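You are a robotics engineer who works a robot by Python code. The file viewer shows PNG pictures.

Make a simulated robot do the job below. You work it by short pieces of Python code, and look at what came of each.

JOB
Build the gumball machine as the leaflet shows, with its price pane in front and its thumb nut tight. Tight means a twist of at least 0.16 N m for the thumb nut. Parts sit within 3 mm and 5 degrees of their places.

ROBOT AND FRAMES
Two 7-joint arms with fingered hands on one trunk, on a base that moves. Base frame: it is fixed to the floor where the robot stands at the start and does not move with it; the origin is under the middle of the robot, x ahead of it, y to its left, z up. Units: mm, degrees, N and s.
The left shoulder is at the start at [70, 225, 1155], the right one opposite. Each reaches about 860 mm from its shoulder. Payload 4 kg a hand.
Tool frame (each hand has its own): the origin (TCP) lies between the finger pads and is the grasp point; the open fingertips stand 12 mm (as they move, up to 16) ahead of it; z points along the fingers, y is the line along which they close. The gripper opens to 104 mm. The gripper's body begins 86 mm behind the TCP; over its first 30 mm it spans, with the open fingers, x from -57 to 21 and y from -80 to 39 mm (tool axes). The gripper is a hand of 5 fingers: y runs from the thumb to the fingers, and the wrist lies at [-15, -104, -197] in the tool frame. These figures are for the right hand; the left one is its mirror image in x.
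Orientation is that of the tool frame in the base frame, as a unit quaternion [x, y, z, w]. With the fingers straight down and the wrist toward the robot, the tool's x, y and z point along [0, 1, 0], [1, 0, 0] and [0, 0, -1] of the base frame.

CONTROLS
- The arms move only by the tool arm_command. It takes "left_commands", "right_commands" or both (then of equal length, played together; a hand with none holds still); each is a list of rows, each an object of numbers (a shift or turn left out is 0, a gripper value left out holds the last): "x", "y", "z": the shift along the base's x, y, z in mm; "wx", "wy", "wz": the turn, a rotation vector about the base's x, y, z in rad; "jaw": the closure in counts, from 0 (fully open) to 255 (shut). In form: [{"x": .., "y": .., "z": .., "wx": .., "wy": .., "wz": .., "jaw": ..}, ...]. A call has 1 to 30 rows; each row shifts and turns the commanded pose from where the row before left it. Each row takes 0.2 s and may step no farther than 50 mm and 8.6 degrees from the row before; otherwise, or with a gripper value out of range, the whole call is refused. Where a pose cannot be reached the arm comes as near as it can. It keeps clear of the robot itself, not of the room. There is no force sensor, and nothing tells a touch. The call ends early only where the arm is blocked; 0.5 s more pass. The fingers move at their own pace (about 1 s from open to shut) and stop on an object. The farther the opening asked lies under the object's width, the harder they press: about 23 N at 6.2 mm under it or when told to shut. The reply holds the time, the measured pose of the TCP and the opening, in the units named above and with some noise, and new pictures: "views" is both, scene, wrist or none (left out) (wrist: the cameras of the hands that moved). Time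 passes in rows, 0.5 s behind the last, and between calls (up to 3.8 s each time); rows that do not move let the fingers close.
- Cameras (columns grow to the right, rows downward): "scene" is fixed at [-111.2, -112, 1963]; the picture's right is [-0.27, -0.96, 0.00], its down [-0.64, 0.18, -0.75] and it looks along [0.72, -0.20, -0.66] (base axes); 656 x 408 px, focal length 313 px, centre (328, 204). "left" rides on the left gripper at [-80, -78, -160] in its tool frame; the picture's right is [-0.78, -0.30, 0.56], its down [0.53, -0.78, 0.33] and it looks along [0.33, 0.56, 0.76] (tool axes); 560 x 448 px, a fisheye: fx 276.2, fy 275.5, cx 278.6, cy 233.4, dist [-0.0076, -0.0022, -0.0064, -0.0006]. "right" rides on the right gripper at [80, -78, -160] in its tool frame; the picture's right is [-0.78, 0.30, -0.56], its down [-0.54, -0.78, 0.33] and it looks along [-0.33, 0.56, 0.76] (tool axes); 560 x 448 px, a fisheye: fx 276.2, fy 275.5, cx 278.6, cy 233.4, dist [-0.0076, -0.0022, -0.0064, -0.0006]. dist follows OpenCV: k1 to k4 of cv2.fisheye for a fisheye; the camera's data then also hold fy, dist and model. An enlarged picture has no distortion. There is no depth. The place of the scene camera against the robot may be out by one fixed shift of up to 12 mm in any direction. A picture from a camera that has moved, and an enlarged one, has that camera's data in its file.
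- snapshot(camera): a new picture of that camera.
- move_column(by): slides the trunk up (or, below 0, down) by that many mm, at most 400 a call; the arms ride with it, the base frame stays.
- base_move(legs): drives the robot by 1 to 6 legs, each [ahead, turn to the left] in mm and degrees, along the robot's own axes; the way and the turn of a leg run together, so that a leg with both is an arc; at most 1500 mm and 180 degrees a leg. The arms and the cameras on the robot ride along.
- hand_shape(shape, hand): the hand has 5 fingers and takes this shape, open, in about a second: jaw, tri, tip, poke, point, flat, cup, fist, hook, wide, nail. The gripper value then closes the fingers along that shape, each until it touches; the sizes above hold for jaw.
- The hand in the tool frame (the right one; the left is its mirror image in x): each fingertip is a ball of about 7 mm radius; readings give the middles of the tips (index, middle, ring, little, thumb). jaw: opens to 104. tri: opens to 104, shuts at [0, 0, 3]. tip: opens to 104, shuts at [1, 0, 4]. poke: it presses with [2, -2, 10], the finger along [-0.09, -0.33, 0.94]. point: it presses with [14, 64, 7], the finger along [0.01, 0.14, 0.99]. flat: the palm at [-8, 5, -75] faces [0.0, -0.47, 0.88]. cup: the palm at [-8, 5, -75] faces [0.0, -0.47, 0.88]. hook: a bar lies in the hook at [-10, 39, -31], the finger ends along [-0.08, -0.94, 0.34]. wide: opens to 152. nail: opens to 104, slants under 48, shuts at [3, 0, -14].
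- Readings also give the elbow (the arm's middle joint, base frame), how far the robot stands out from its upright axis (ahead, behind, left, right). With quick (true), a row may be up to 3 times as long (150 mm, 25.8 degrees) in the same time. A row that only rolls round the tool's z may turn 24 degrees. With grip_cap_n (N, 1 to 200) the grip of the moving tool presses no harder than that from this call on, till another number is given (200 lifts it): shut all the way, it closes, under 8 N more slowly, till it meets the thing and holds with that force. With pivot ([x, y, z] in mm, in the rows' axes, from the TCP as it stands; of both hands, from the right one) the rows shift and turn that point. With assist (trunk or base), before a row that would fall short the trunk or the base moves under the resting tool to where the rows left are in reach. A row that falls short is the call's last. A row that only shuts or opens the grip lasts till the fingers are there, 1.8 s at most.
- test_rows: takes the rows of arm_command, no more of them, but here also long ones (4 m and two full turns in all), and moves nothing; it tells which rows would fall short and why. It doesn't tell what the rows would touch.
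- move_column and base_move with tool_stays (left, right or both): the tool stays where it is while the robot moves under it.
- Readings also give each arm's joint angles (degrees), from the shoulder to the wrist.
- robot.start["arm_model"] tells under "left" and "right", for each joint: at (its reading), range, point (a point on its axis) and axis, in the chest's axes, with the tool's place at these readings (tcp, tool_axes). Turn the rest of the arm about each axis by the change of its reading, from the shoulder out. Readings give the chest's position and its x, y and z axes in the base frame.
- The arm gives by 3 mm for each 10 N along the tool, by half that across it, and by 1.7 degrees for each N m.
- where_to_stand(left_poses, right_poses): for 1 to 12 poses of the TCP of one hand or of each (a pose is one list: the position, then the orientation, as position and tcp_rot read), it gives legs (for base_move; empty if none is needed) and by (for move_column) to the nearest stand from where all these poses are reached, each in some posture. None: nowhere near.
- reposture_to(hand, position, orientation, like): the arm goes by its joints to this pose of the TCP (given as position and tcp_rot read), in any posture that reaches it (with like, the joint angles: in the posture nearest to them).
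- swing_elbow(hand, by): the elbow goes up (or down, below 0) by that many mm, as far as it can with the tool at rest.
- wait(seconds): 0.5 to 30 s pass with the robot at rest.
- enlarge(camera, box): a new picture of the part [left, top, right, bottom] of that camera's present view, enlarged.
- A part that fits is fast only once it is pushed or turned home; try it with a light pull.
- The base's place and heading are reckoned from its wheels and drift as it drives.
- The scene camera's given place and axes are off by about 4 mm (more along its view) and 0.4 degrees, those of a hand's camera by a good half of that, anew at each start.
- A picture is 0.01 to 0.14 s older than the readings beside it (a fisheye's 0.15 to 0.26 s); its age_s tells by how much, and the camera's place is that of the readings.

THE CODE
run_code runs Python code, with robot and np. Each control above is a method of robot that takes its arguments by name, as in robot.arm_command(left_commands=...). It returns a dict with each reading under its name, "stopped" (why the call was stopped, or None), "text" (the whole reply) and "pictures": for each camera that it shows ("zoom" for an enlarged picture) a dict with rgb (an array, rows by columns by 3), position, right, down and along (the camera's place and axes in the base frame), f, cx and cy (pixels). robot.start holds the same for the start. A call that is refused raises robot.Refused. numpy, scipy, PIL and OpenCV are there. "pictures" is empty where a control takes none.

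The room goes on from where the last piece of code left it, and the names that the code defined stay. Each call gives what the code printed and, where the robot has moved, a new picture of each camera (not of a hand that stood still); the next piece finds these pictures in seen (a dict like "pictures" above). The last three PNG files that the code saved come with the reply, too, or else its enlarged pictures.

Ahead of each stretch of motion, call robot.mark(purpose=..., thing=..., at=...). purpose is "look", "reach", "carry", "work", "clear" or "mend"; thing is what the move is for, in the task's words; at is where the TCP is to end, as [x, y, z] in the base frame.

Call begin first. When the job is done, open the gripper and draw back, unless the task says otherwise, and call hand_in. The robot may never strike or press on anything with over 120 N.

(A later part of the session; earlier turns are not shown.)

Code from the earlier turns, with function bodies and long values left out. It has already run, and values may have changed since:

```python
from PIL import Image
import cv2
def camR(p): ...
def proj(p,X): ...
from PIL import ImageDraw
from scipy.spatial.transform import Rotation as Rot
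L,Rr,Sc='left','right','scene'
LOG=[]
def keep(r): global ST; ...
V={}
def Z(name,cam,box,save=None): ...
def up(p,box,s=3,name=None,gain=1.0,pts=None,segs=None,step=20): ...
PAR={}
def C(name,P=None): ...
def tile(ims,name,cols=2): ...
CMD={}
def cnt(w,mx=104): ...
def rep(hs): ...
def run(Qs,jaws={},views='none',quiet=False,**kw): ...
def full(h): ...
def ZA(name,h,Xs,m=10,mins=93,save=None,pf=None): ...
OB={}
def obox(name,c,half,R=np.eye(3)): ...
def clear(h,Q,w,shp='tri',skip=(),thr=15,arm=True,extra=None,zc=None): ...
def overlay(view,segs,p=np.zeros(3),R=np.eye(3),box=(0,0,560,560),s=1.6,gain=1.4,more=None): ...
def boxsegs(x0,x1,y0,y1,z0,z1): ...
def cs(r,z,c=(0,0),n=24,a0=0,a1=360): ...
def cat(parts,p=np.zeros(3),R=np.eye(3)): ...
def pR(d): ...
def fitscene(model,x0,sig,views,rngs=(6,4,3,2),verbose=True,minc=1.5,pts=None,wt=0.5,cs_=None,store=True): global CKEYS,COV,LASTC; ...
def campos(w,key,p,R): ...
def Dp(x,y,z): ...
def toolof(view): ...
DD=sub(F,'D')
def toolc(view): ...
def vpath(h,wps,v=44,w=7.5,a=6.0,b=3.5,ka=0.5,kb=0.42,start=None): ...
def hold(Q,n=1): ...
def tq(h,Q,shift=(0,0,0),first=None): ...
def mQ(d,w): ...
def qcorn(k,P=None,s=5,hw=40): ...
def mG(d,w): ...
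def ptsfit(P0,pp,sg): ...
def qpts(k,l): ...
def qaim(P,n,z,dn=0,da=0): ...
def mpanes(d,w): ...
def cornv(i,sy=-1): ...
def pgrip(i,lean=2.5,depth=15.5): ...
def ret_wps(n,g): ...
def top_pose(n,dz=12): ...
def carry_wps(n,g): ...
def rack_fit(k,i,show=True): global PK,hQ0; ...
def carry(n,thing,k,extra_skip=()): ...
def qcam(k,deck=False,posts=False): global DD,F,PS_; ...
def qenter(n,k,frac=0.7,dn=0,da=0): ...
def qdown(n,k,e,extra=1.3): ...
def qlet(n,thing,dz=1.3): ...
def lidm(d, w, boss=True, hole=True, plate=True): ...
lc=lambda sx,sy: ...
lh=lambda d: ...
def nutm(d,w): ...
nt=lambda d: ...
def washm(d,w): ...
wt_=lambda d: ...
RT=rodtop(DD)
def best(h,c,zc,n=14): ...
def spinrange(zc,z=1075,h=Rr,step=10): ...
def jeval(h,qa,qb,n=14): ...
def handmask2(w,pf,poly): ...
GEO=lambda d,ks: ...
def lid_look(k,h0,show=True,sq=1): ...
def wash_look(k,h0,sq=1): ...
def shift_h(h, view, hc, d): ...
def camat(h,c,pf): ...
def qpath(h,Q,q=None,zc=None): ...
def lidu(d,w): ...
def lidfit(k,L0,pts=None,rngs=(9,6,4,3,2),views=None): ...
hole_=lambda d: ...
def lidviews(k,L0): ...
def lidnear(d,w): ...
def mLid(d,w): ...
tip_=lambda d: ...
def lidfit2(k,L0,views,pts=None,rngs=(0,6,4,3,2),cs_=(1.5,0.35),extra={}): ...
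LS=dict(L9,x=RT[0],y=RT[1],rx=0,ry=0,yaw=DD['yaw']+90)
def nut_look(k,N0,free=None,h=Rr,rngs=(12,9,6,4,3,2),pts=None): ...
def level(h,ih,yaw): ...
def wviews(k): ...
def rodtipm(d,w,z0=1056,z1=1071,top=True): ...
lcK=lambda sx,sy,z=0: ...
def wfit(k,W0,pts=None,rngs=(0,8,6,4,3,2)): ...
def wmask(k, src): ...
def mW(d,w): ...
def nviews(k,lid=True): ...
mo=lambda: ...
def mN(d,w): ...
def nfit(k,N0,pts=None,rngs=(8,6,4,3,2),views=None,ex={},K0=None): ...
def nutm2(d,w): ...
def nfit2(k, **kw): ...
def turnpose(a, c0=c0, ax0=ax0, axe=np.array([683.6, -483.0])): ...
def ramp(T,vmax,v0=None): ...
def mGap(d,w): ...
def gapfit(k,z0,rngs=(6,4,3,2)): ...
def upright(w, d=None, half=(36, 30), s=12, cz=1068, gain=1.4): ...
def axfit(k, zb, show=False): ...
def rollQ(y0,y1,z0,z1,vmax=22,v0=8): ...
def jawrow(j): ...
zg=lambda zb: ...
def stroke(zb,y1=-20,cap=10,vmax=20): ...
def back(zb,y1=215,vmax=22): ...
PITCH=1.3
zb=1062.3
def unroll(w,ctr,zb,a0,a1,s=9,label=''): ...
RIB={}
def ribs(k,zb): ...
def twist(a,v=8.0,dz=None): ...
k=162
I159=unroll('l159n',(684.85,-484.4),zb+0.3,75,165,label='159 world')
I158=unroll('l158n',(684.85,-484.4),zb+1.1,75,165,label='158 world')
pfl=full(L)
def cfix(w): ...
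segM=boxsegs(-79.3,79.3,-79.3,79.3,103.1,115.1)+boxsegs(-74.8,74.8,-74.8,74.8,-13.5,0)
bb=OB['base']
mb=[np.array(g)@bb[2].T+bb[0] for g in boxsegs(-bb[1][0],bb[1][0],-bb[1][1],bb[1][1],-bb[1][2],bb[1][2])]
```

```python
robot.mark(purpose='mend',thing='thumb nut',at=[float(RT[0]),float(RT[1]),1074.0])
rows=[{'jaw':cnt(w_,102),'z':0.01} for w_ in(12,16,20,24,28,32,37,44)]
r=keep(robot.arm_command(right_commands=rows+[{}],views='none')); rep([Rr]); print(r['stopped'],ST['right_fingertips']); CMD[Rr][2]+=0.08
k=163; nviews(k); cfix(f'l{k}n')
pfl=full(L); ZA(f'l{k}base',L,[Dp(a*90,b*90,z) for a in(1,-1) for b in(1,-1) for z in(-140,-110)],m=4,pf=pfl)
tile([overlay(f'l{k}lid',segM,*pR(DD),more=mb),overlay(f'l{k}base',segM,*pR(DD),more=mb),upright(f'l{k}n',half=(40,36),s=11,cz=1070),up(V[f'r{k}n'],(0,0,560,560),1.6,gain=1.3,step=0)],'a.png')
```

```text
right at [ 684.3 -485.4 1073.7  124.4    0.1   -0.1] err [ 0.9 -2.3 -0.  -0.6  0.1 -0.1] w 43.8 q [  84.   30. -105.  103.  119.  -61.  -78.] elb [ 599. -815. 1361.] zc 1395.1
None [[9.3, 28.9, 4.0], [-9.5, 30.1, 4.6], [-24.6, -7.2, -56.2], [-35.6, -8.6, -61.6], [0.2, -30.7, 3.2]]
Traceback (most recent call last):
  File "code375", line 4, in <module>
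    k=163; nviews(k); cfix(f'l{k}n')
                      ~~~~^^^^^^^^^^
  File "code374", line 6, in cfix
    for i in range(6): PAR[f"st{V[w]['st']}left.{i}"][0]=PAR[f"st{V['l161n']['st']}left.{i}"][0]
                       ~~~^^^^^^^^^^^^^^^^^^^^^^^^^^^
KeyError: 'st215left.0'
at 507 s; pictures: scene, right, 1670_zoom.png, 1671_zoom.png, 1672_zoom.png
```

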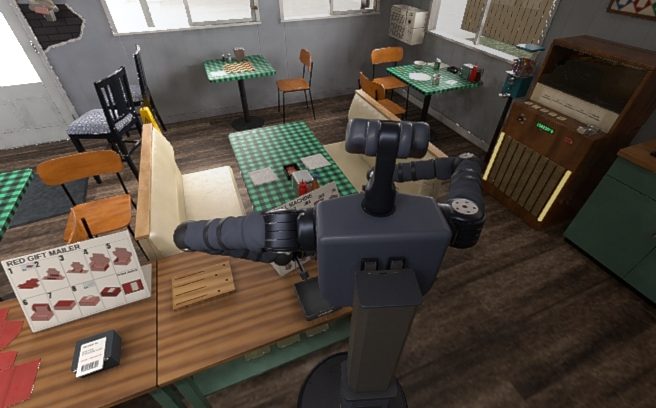

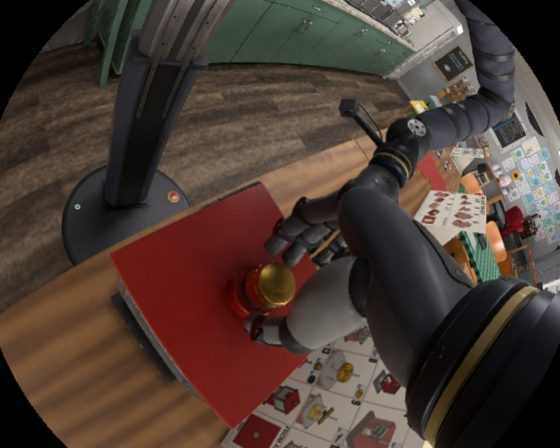

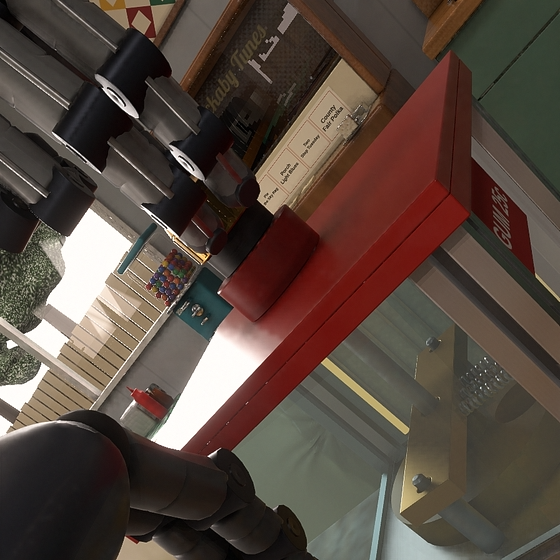

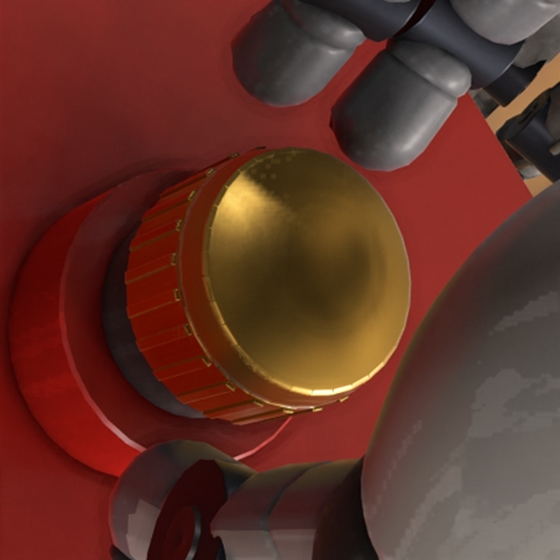

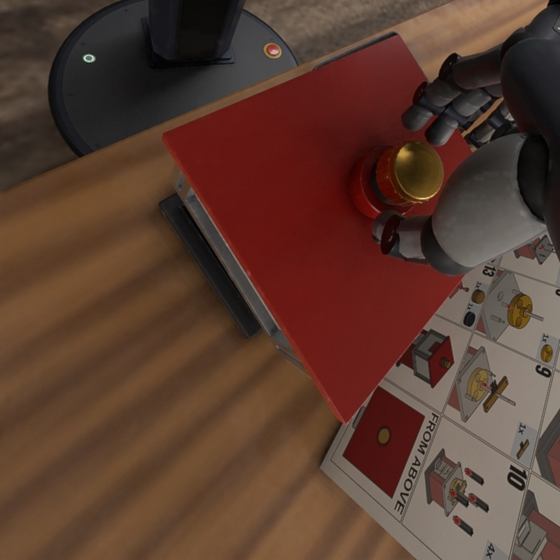

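```python
d=gapfit(k,zb,rngs=(6,4,3,2)); print({c:np.round([PAR[f'{c}.{i}'][0] for i in range(6)],2).tolist() for c in[f"st{V[f'l{kk}n']['st']}left" for kk in(158,160,161,163)]})
def profile(w,x0,x1,z0,z1,s=40):
    c=C(w); o=c['position']; v=np.r_[RT[:2]-o[:2],0]; v/=np.linalg.norm(v); e=np.array([v[1],-v[0],0])
    xs=np.arange(x0,x1,0.1); zs=np.arange(z0,z1,1/s); X=np.r_[RT[:2],0]+xs[None,:,None]*e+zs[:,None,None]*np.array([0,0,1.])
    U=proj(c,X).astype(np.float32); im=cv2.remap(V[w]['rgb'].astype(np.float32),U[...,0],U[...,1],cv2.INTER_CUBIC); return zs,im.mean(1)
import matplotlib; matplotlib.use('Agg')
for kk in(157,158,159,160,161,163):
    out=[]
    for x0,x1 in((-12,-9),(-2,2),(5,8)):
        zs,P_=profile(f'l{kk}n',x0,x1,1049,1068); g=np.gradient(P_[:,1]); m=zs>1061; i=np.argmax(g*m); gr=np.gradient(P_[:,0]-P_[:,1]); j=np.argmin(gr*(zs<1055))
        cen=lambda g,i:(zs[i-8:i+9]*np.abs(g[i-8:i+9])**2).sum()/(np.abs(g[i-8:i+9])**2).sum()
        out.append((round(cen(g,i),2),round(cen(gr,j),2),round(cen(g,i)-cen(gr,j),2)))
    print(kk,[tuple(map(float,o)) for o in out])
tile([upright(f'l{kk}n',half=(24,10),s=18,cz=1059,gain=1.6) for kk in(158,159,160,161,163)],'a.png')
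```

```text
163 gap 0.79 tilt 0.5 -1.2 lid yaw 4.82
{'st207left': [-0.32, -0.32, 0.31, -0.04, -0.0, 0.06], 'st211left': [-0.73, -0.52, 0.63, -0.0, 0.09, 0.1], 'st212left': [-0.63, -0.81, 0.28, -0.1, 0.04, 0.01], 'st215left': [-0.46, -0.91, 0.33, -0.08, -0.05, 0.05]}
Traceback (most recent call last):
  File "code376", line 6, in <module>
    import matplotlib; matplotlib.use('Agg')
    ^^^^^^^^^^^^^^^^^
ModuleNotFoundError: No module named 'matplotlib'
at 507 s; pictures: none, as the robot has not moved
```

```python
for kk in(157,158,159,160,161,163):
    out=[]
    for x0,x1 in((-12,-9),(-2,2),(5,8)):
        zs,P_=profile(f'l{kk}n',x0,x1,1049,1068); g=np.gradient(P_[:,1]); m=(zs>1061)&(zs<1066); i=np.argmax(g*m); gr=np.gradient(P_[:,0]-P_[:,1]); j=np.argmin(gr*(zs<1055)*(zs>1050))
        cen=lambda g,i:(zs[i-8:i+9]*np.abs(g[i-8:i+9])**2).sum()/(np.abs(g[i-8:i+9])**2).sum()
        out.append((round(cen(g,i),2),round(cen(gr,j),2),round(cen(g,i)-cen(gr,j),2)))
    print(kk,[tuple(map(float,o)) for o in out])
tile([upright(f'l{kk}n',half=(24,10),s=18,cz=1059,gain=1.6) for kk in(158,159,160,161,163)],'a.png')
```

```text
157 [(1064.47, 1052.32, 12.15), (1064.41, 1052.0, 12.41), (1063.0, 1051.81, 11.19)]
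158 [(1063.58, 1051.81, 11.77), (1063.5, 1052.02, 11.49), (1063.52, 1052.07, 11.45)]
159 [(1062.81, 1051.8, 11.01), (1062.68, 1051.98, 10.7), (1062.7, 1051.97, 10.73)]
160 [(1062.68, 1051.56, 11.12), (1062.58, 1051.81, 10.78), (1062.61, 1051.87, 10.74)]
161 [(1062.68, 1051.62, 11.06), (1062.61, 1051.56, 11.05), (1062.63, 1051.63, 11.0)]
163 [(1062.96, 1051.84, 11.11), (1062.85, 1052.03, 10.82), (1062.88, 1052.11, 10.77)]
at 507 s; pictures: a.png
```

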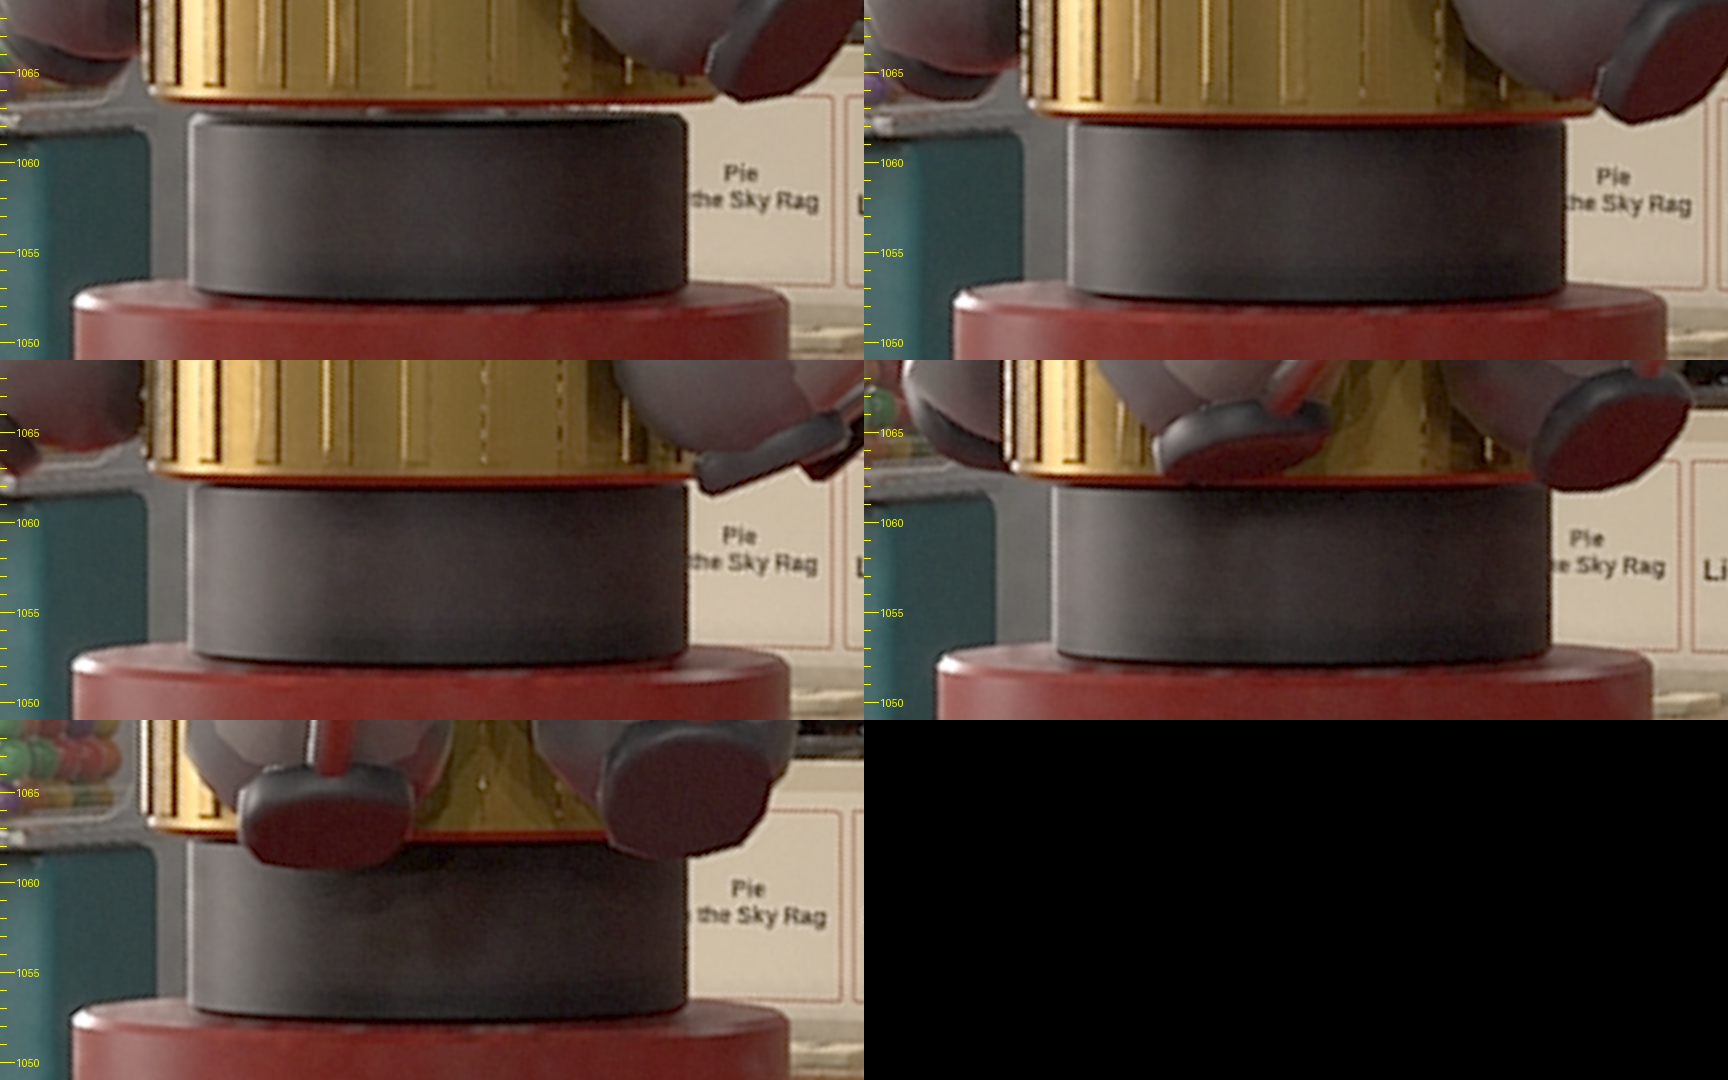

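```python
pfl=full(L); ZA(f'l{k}base',L,[Dp(a*90,b*90,z) for a in(1,-1) for b in(1,-1) for z in(-140,-110)],m=4,pf=pfl)
for i in range(6): PAR[f"st{V['l162base']['st']}left.{i}"][0]=PAR[f"st{V['l161n']['st']}left.{i}"][0]
tile([overlay('l162base',segM,*pR(DD),more=mb),overlay(f'l{k}base',segM,*pR(DD),more=mb),overlay('l162lid',segM,*pR(DD)),overlay(f'l{k}lid',segM,*pR(DD))],'a.png')
print(LOG[-1].keys() if isinstance(LOG[-1],dict) else type(LOG[-1]))
```

```text
dict_keys(['stopped', 'text', 'time_s', 'left_position', 'left_tcp_rot', 'left_gripper_width', 'left_shape', 'left_fingertips', 'left_joint angles', 'left_elbow', 'right_position', 'right_tcp_rot', 'right_gripper_width', 'right_shape', 'right_fingertips', 'right_joint angles', 'right_elbow', "right joints allow a turn about the tool's z of", 'trunk travel left (down, up)', 'robot x, y, heading', 'stands out', 'chest position', 'chest axes'])
at 507 s; pictures: a.png
```

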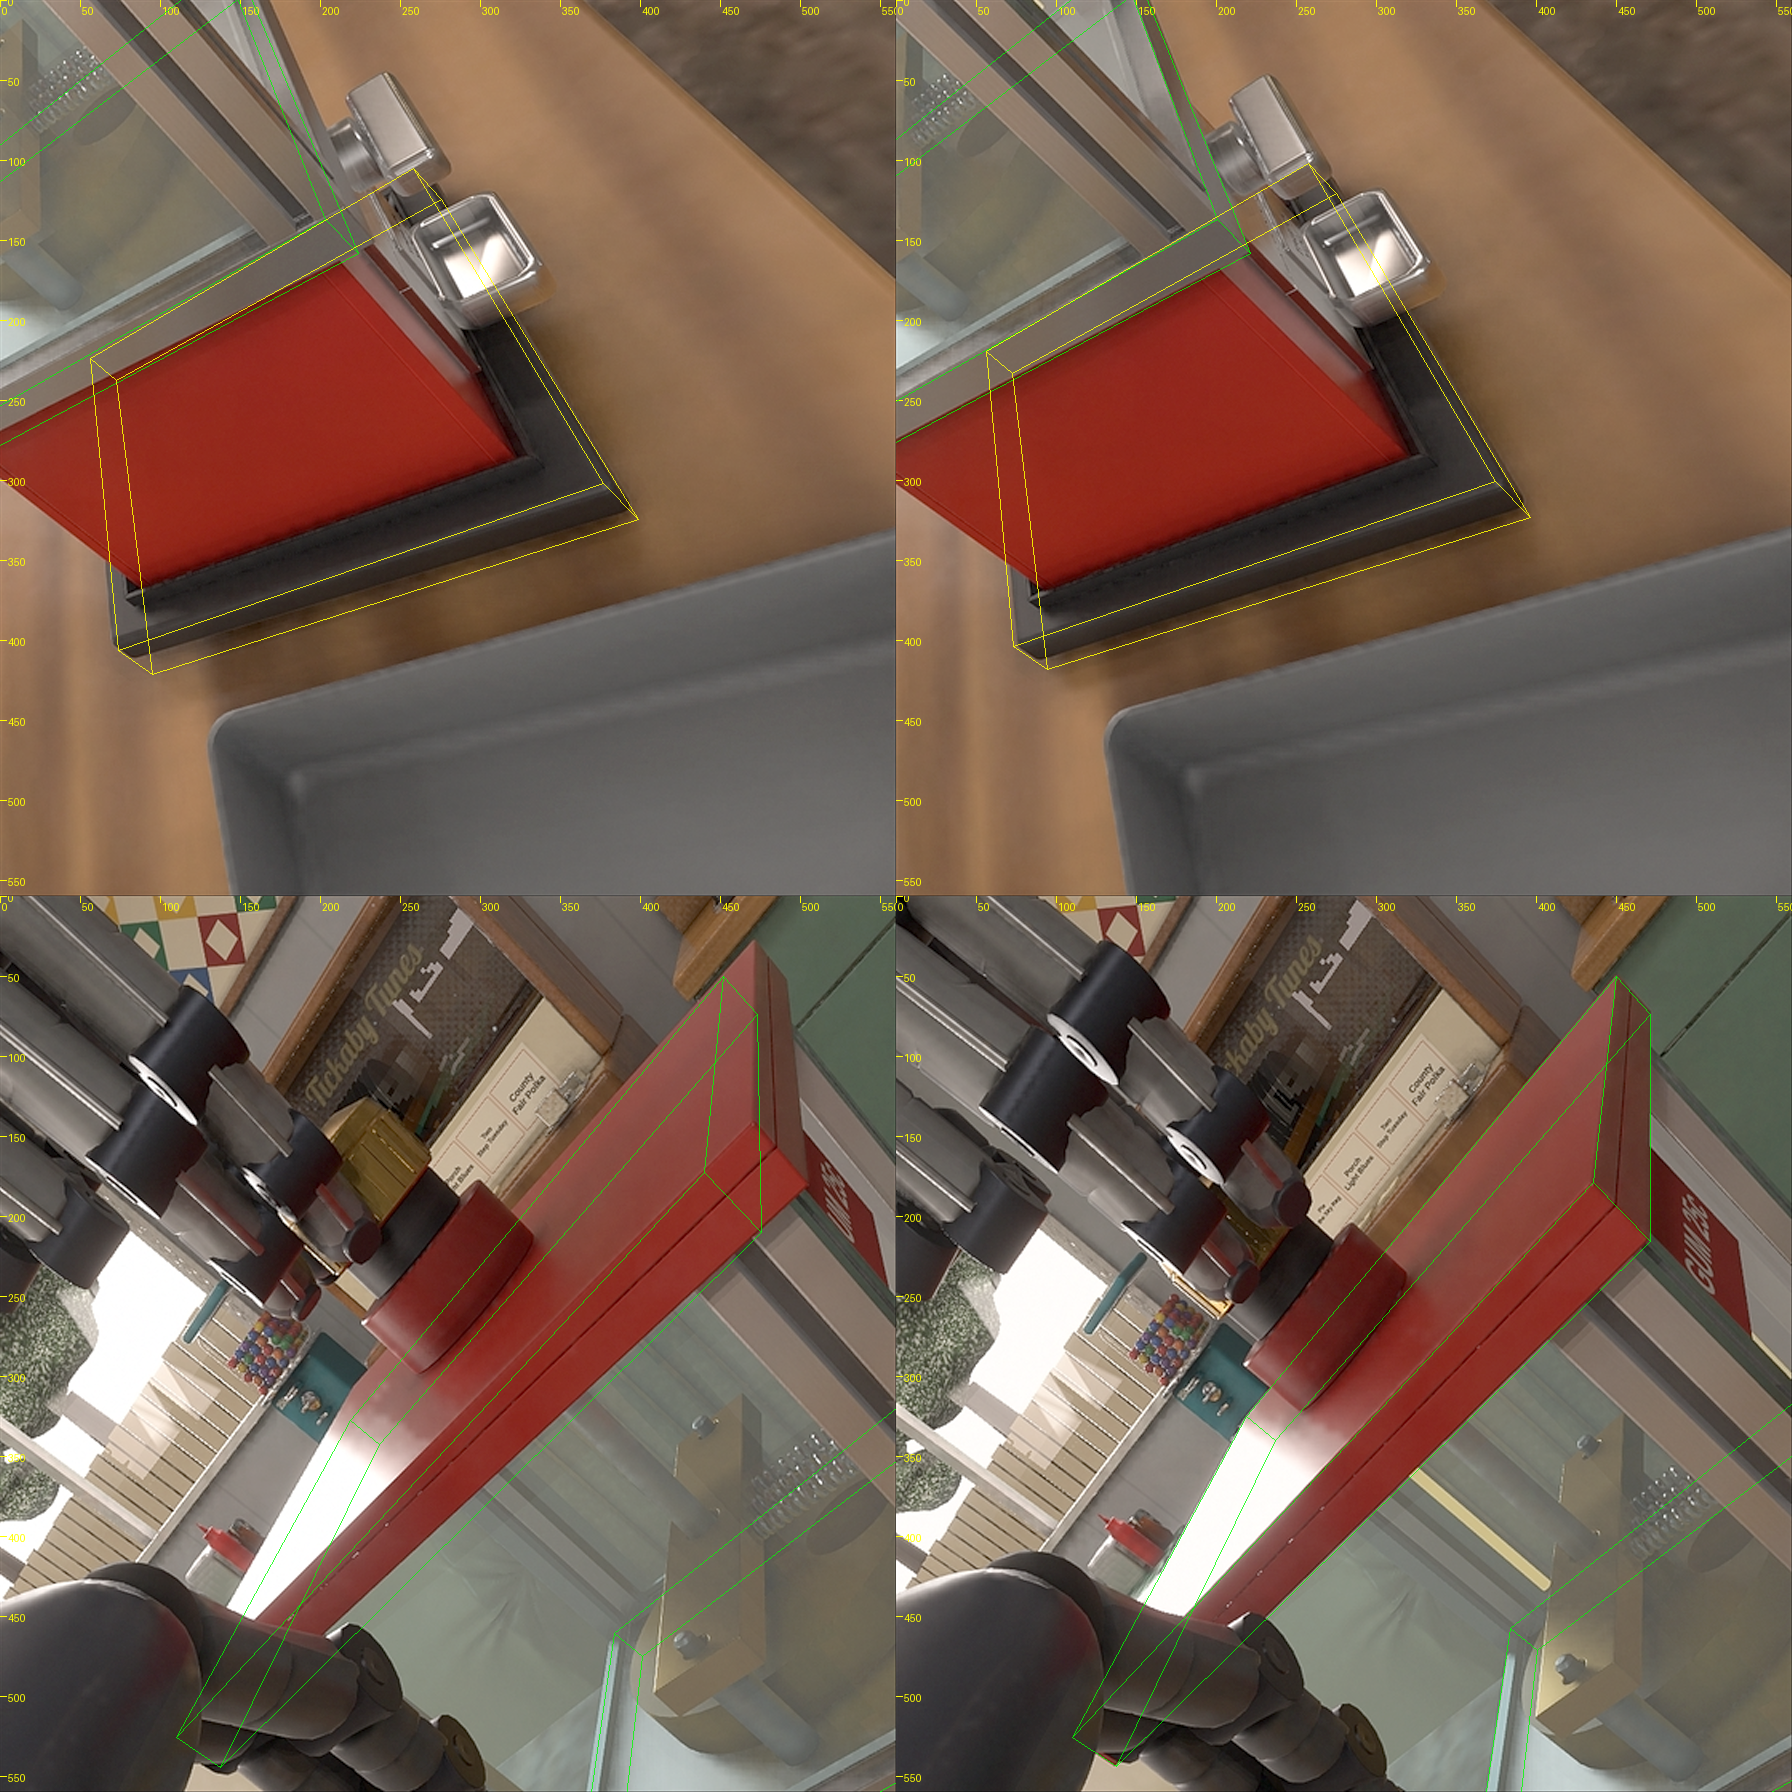

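```python
ih,I=axfit(k,zb)
robot.mark(purpose='work',thing='thumb nut',at=[float(RT[0]),float(RT[1]),1074.0])
r=keep(robot.arm_command(right_commands=jawrow(255),views='none',grip_cap_n=21)); rep([Rr]); print(ST['right_fingertips'])
twist(13,v=4.4,dz=0)
BOX=dict(a=(230,5,350,125),b=(440,60,550,170),c=(50,150,190,290),d=(200,330,318,448),e=(90,190,290,390))
def bg(tag):
    S={}
    for n,b in BOX.items(): S[n]=Z(f'bg{tag}{n}',Rr,b)
    S['full']=full(Rr); return S
SC=bg('C'); k=164; nviews(k); d=gapfit(k,zb,rngs=(6,4,3,2)); ih,I=axfit(k,zb)
tile([Image.fromarray(SC[n]['rgb']) for n in 'abcde']+[I,upright(f'l{k}n',half=(24,20),s=12,cz=1068,gain=1.6)],'a.png',4)
```

```text
163 {'x': 686.29, 'y': -484.87, 'z': 1036.54} nut bottom in tool [-0.89 -0.72 10.34]
right at [ 685.3 -485.9 1073.   124.4    0.1   -0.1] err [ 1.9 -2.8 -0.8 -0.6  0.1 -0.1] w 22.0 q [  84.   30. -105.  103.  119.  -61.  -78.] elb [ 599. -815. 1361.] zc 1395.7
[[8.6, 19.4, 3.9], [-9.0, 18.1, 4.0], [-25.5, -7.2, -61.8], [-36.4, -7.6, -66.6], [-0.6, -19.8, 3.1]]
right at [ 683.6 -485.9 1072.9  112.1    0.2   -0.2] err [ 0.2 -2.8 -0.9  0.1  0.2 -0.2] w 21.1 q [  85.   33. -107.  107.  116.  -52.  -66.] elb [ 586. -829. 1365.] zc 1397.3
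[[8.9, 17.3, 4.1], [-9.3, 19.3, 4.0], [-25.9, -5.8, -65.0], [-36.6, -5.7, -71.0], [-5.1, -19.7, 3.1]]
164 gap 0.59 tilt -0.2 0.8 lid yaw 4.9
164 {'x': 685.14, 'y': -484.44, 'z': 1036.92} nut bottom in tool [-1.54  0.19  9.48]
at 511 s; pictures: scene, right
```

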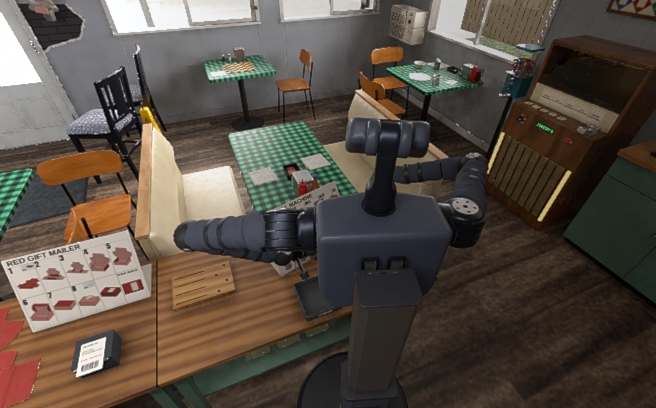

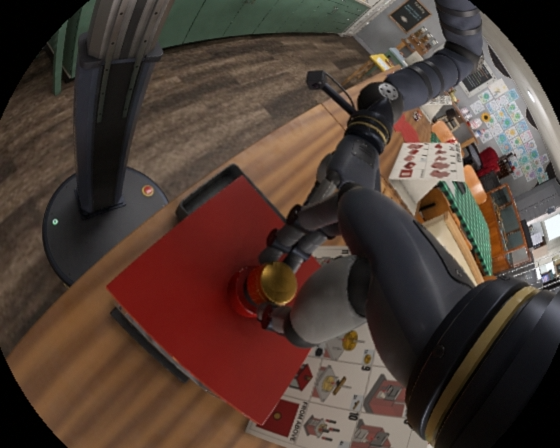

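```python
def ribw(k,lab):
    w=f'r{k}n'; x0=dict(x=684.8,y=-484.4)
    def m(d,w):
        p=np.array([d['x'],d['y'],LS['z']]); o,o0=campos(w,'stack',p,np.eye(3)); az=np.degrees(np.arctan2(o0[1],o0[0])); zn=1062.45-LS['z']
        return cat([cs(19.7,0,n=12,a0=az-70,a1=az+55),cs(19.7,17.2,n=12,a0=az-70,a1=az+55),cs(16.24,zn,n=10,a0=az-70,a1=az+30),cs(14.8,zn+16.5,n=14,a0=az-105,a1=az+105),cs(15.9,zn+12.85,n=12,a0=az-85,a1=az+40)],p)
    d=fitscene(m,x0,dict(x=2,y=2),[w],rngs=(22,16,12,8,5,3,2),cs_=(.01,.01),store=False,verbose=False)
    return unroll(w,(d['x'],d['y']),1062.45,210,300,label=f'{k} {lab}')
tile([ribw(161,'after 52 deg'),unroll('l160n',(684.85,-484.4),1062.6,75,165,label='160 side'),ribw(163,'free'),unroll('l163n',(684.85,-484.4),1062.6,75,165,label='163 side'),ribw(164,'loaded'),unroll('l164n',(684.85,-484.4),1062.6,75,165,label='164 side')],'a.png')
tile([Image.fromarray(SC[n]['rgb']) for n in 'abcde']+[I],'b.png',3)
```

```text
at 511 s; pictures: a.png, b.png
```

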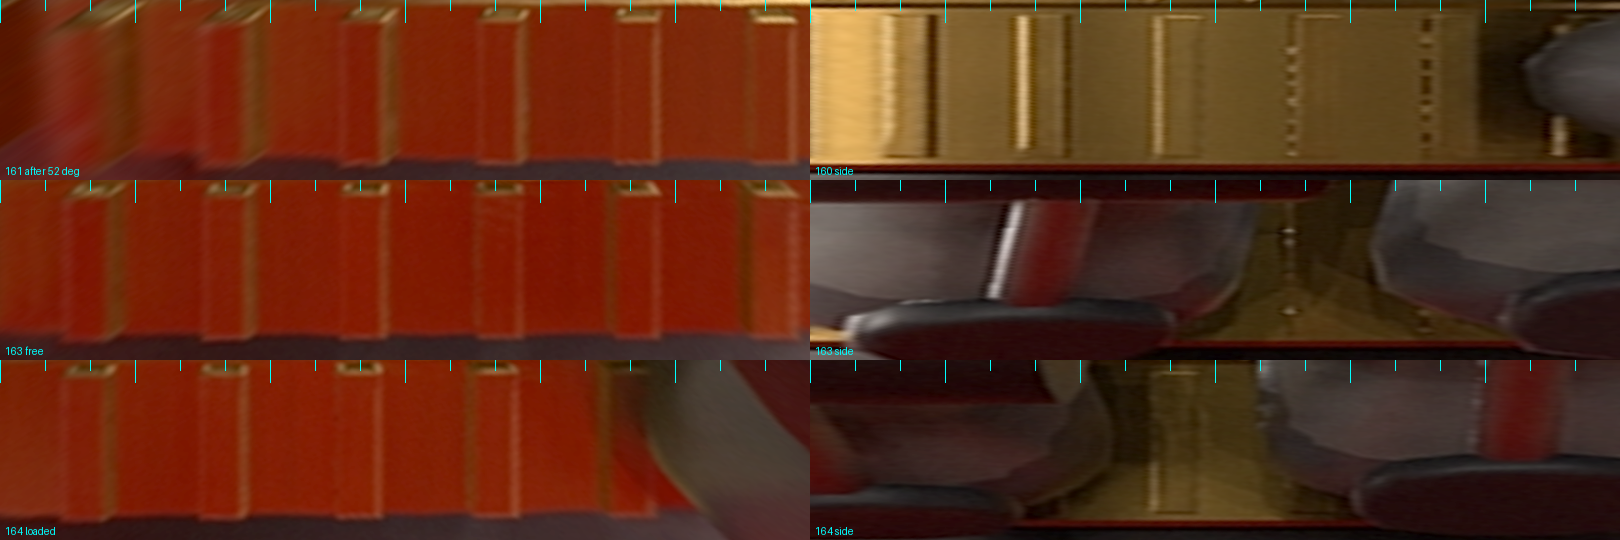

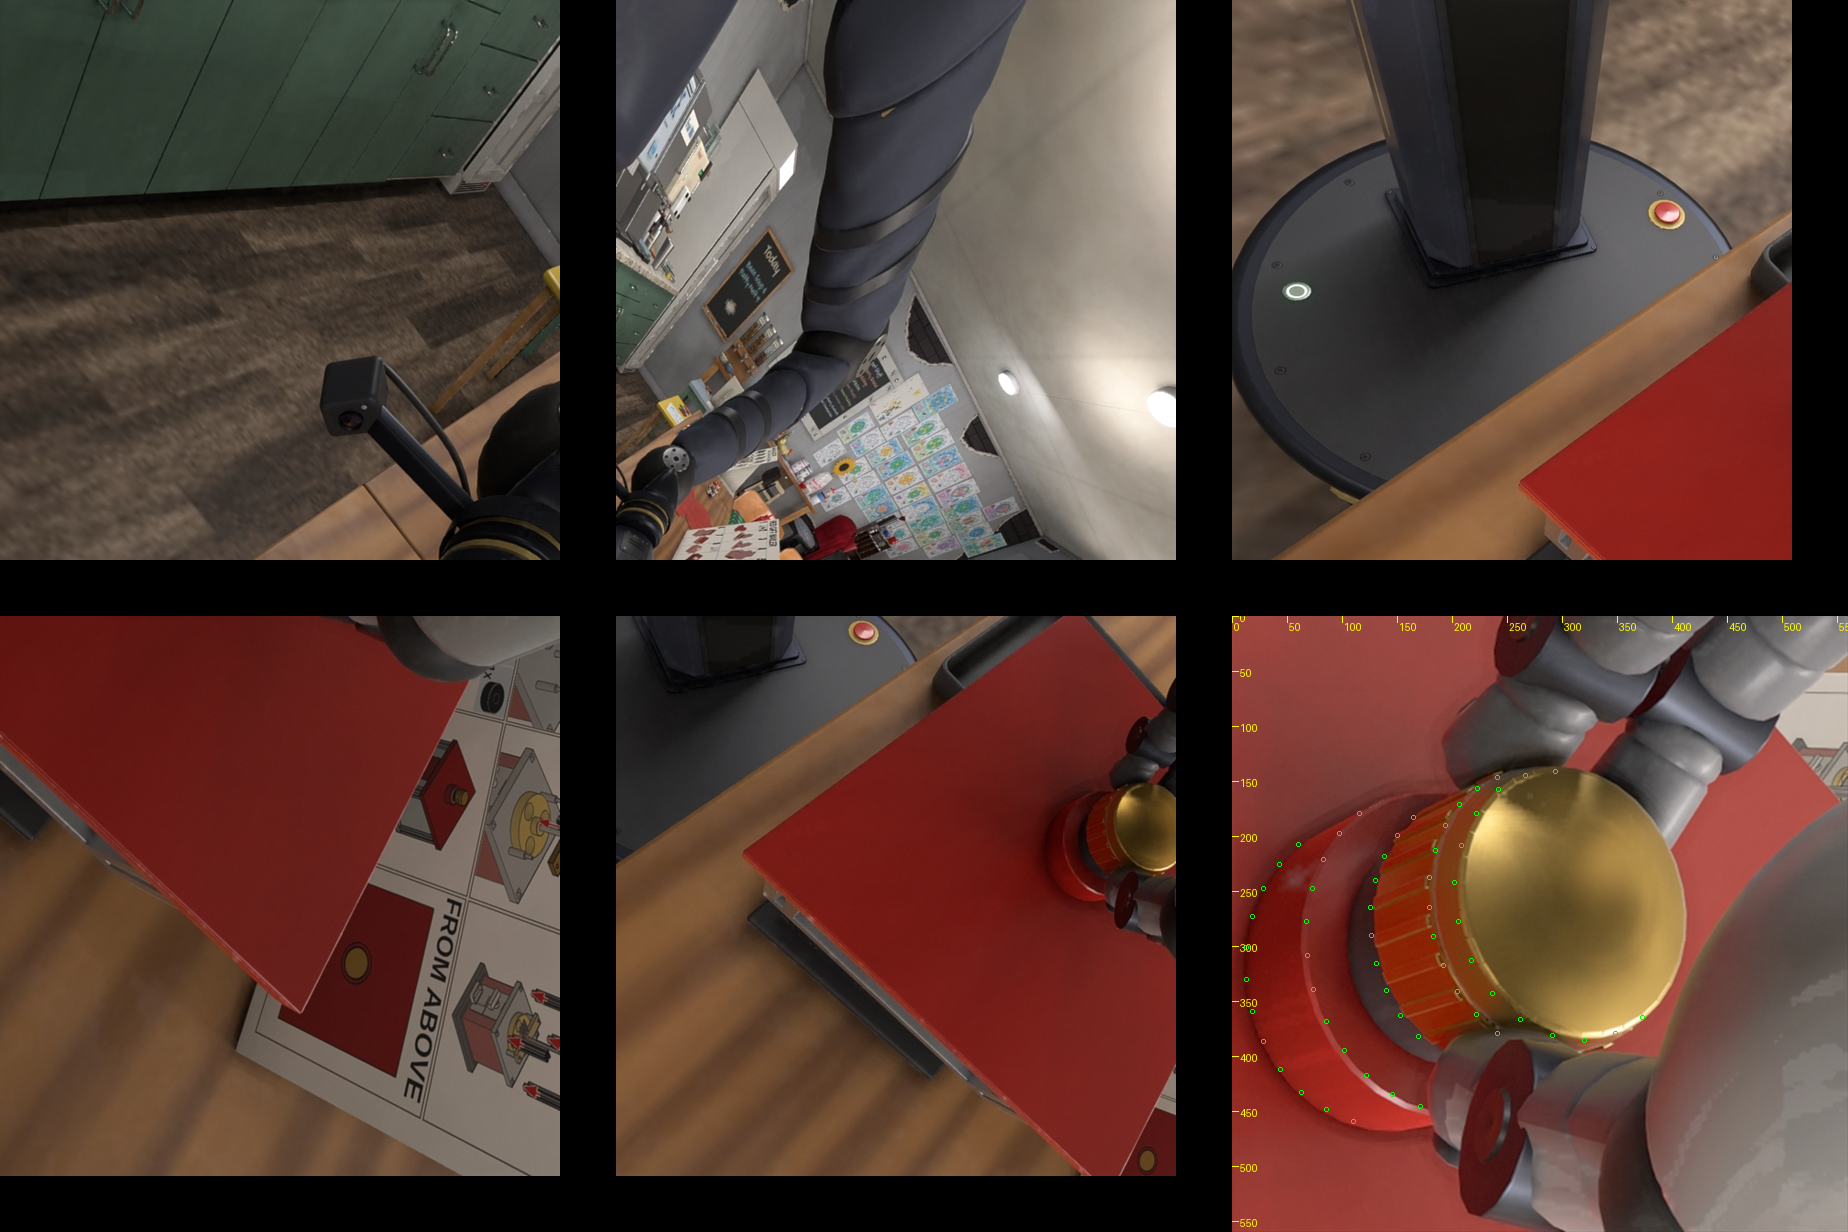

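```python
robot.mark(purpose='clear',thing='thumb nut',at=[740.0,-640.0,1130.0])
r=keep(robot.arm_command(right_commands=jawrow(cnt(50,102)),views='none')); rep([Rr])
SD=bg('D'); k=165; nviews(k); d=gapfit(k,zb,rngs=(6,4,3,2))
def flow(A,B,mask):
    a=cv2.cvtColor(A['rgb'],cv2.COLOR_RGB2GRAY); b=cv2.cvtColor(B['rgb'],cv2.COLOR_RGB2GRAY); b=np.clip(b*(a.mean()/b.mean()),0,255).astype(np.uint8)
    p=cv2.goodFeaturesToTrack(a,120,0.03,12,mask=mask); q,st,_=cv2.calcOpticalFlowPyrLK(a,b,p,None,winSize=(31,31),maxLevel=3); pb,st2,_=cv2.calcOpticalFlowPyrLK(b,a,q,None,winSize=(31,31),maxLevel=3)
    ok=(st[:,0]&st2[:,0]).astype(bool)&(np.linalg.norm(pb-p,axis=2)[:,0]<0.3); return p[ok,0],q[ok,0]
def dirs(A,U): c=np.c_[(U[:,0]-A['cx'])/A['f'],(U[:,1]-A['cy'])/A['f'],np.ones(len(U))]@camR(A); return c/np.linalg.norm(c,axis=1)[:,None]
ma=np.zeros((560,560),np.uint8); ma[15:330,15:545]=255; mb_=np.zeros((560,560),np.uint8); mb_[100:330,15:175]=255; mb_[390:545,200:420]=255; mb_[300:400,290:370]=255
P1=[];P2=[]
for n,m in(('a',ma),('b',mb_)):
    print(n,[SC[n][x] for x in('f','cx','cy')],[SD[n][x] for x in('f','cx','cy')])
    p,q=flow(SC[n],SD[n],m); A2=dict(SC[n],f=SD[n]['f'],cx=SD[n]['cx'],cy=SD[n]['cy']); P1.append(dirs(SC[n],p)); P2.append(dirs(A2,q)); print(n,len(p),np.median(q-p,0).round(2))
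Rr_,rs=Rot.align_vectors(np.vstack(P1),np.vstack(P2)); rv=np.degrees(Rr_.as_rotvec()); print('hand turned on release by (deg, base axes)',rv.round(3),'rms',round(np.degrees(rs/np.sqrt(sum(map(len,P1)))),3),'-> torque',round(-rv[2]/1.7,2),'N m')
tile([ribw(163,'free before'),ribw(164,'loaded'),ribw(165,'free after'),unroll('l165n',(684.85,-484.4),1062.6,75,165,label='165 side')],'a.png')
```

```text
right at [ 684.6 -482.8 1073.3  111.7    0.     0. ] err [ 1.2  0.3 -0.5 -0.3  0.   0. ] w 50.6 q [  85.   33. -107.  107.  115.  -52.  -66.] elb [ 588. -830. 1368.] zc 1397.2
165 gap 0.36 tilt -0.7 1.0 lid yaw 4.87
a [764.1, 234.2, 877.7] [764.1, 234.2, 877.7]
a 27 [-6.36 -9.89]
b [298.4, -80.0, 639.6] [298.4, -80.0, 639.6]
b 118 [-1.86 -5.04]
hand turned on release by (deg, base axes) [-0.06  0.01 -0.57] rms 0.014 -> torque 0.33 N m
at 512 s; pictures: scene, right, a.png
```

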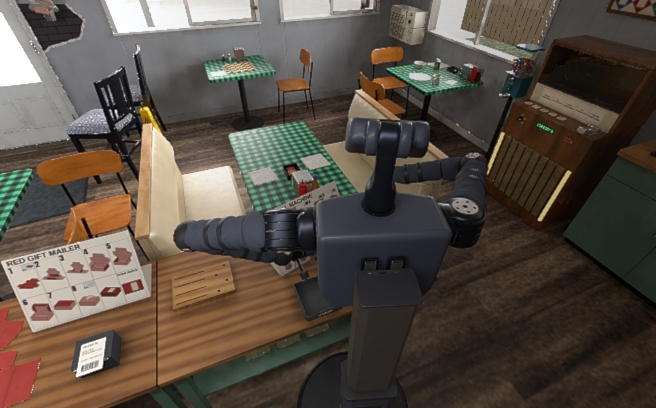

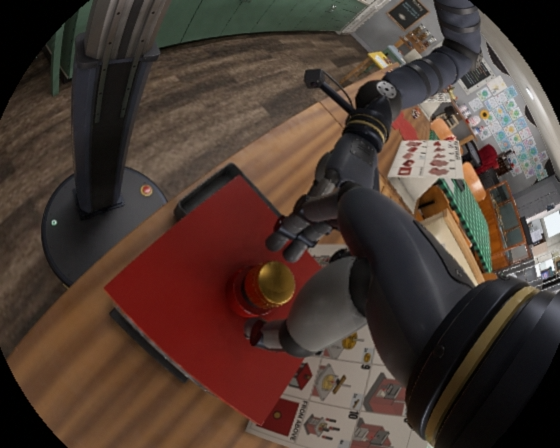

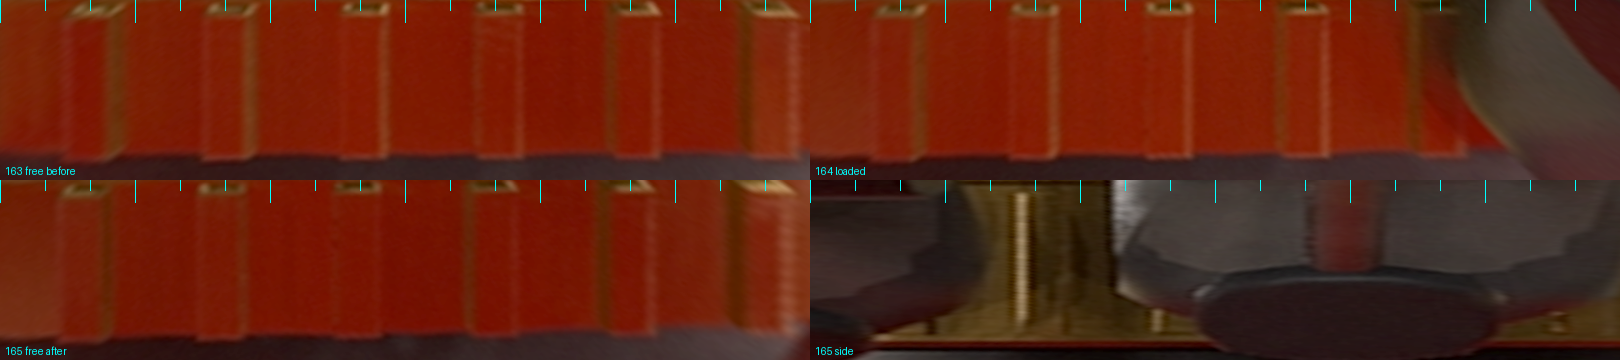

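```python
obox('nut',[RT[0],RT[1],1073],[16.3,16.3,11])
s=CMD[Rr].copy(); eR=np.array([680,-690,1120,85,0,4.])
QR=hold(vpath(Rr,[s+[0,0,22,0,0,0],s+[0,-14,52,-3,0,0],(682,-590,1135,96,0,2),eR],v=40,w=7),1)
eL=np.array([640,-265,1000,-65,-8,22.]); QL=vpath(L,[eL],v=20,w=4)
a,b=tq(Rr,QR),tq(L,QL); print(len(QR),len(QL),a,b); clear(Rr,QR,60,thr=20); clear(L,QL,100,thr=40)
assert a==b=='ok'
robot.mark(purpose='clear',thing='gumball machine',at=eR[:3].tolist())
run({Rr:QR,L:QL},{Rr:[None,None,None,0],L:[None,None,0]},views='both')
```

```text
14 8 ok ok
clear: thumb/nut 10@0, fing/nut 11@0, thumb/washer 18@0, fing/washer 19@0
clear: fing/lid 19@0, fing/paneLf 26@0, fing/pFL 34@0
right at [ 682.2 -692.6 1119.8   84.7   -0.     3.9] err [ 2.2 -2.6 -0.2 -0.3 -0.  -0.1] w 98.1 q [  86.   69. -103.  108.  124.  -58.  -75.] elb [ 407. -928. 1393.] zc 1406.7
left at [ 641.1 -266.9  998.9  -65.6   -8.1   22.6] err [ 1.1 -1.9 -1.1 -0.6 -0.1  0.6] w 96.5 q [  40.   77. -112.  133.  -65.  -31.   99.] elb [ 569.  130. 1333.] zc 1406.7
at 516 s; pictures: scene, right, left
```

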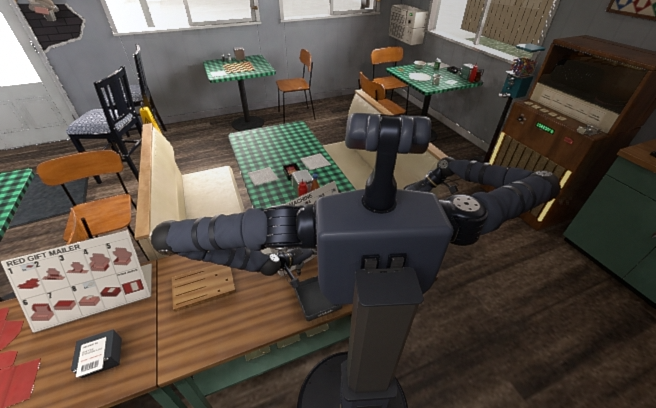

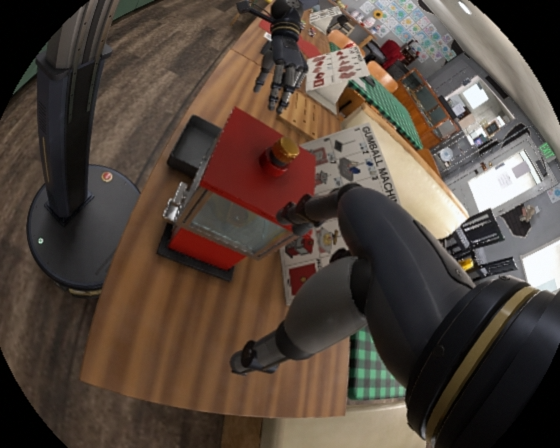

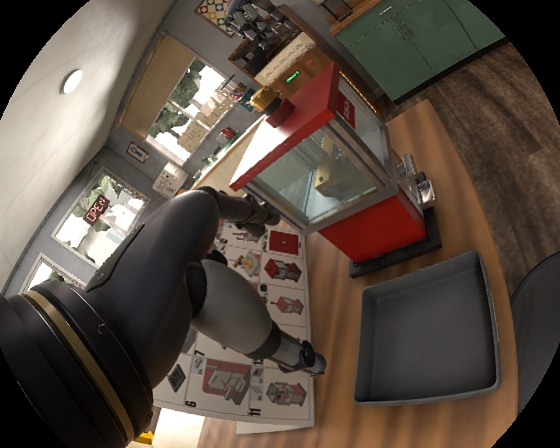

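```python
k=166
A=Z('fin1',L,(225,50,445,270)); B_=Z('fin2',Rr,(145,100,335,290)); C_=Z('fin3',L,(300,95,410,205)); D_=Z('fin4',L,(245,220,335,330))
tile([up(x,(0,0,x['rgb'].shape[1],x['rgb'].shape[0]),1.6,gain=1.35,step=0) for x in(A,B_,C_,D_)],'a.png')
E_=Z('fin5',L,(360,140,453,233)); F_=Z('fin6',Rr,(180,170,280,270)); G_=Z('fin7',L,(228,62,321,155)); H_=Z('fin8',Rr,(235,110,328,203))
tile([up(x,(0,0,x['rgb'].shape[1],x['rgb'].shape[0]),1.6,gain=1.35,step=0) for x in(E_,F_,G_,H_)],'b.png')
```

```text
at 522 s; pictures: a.png, b.png
```

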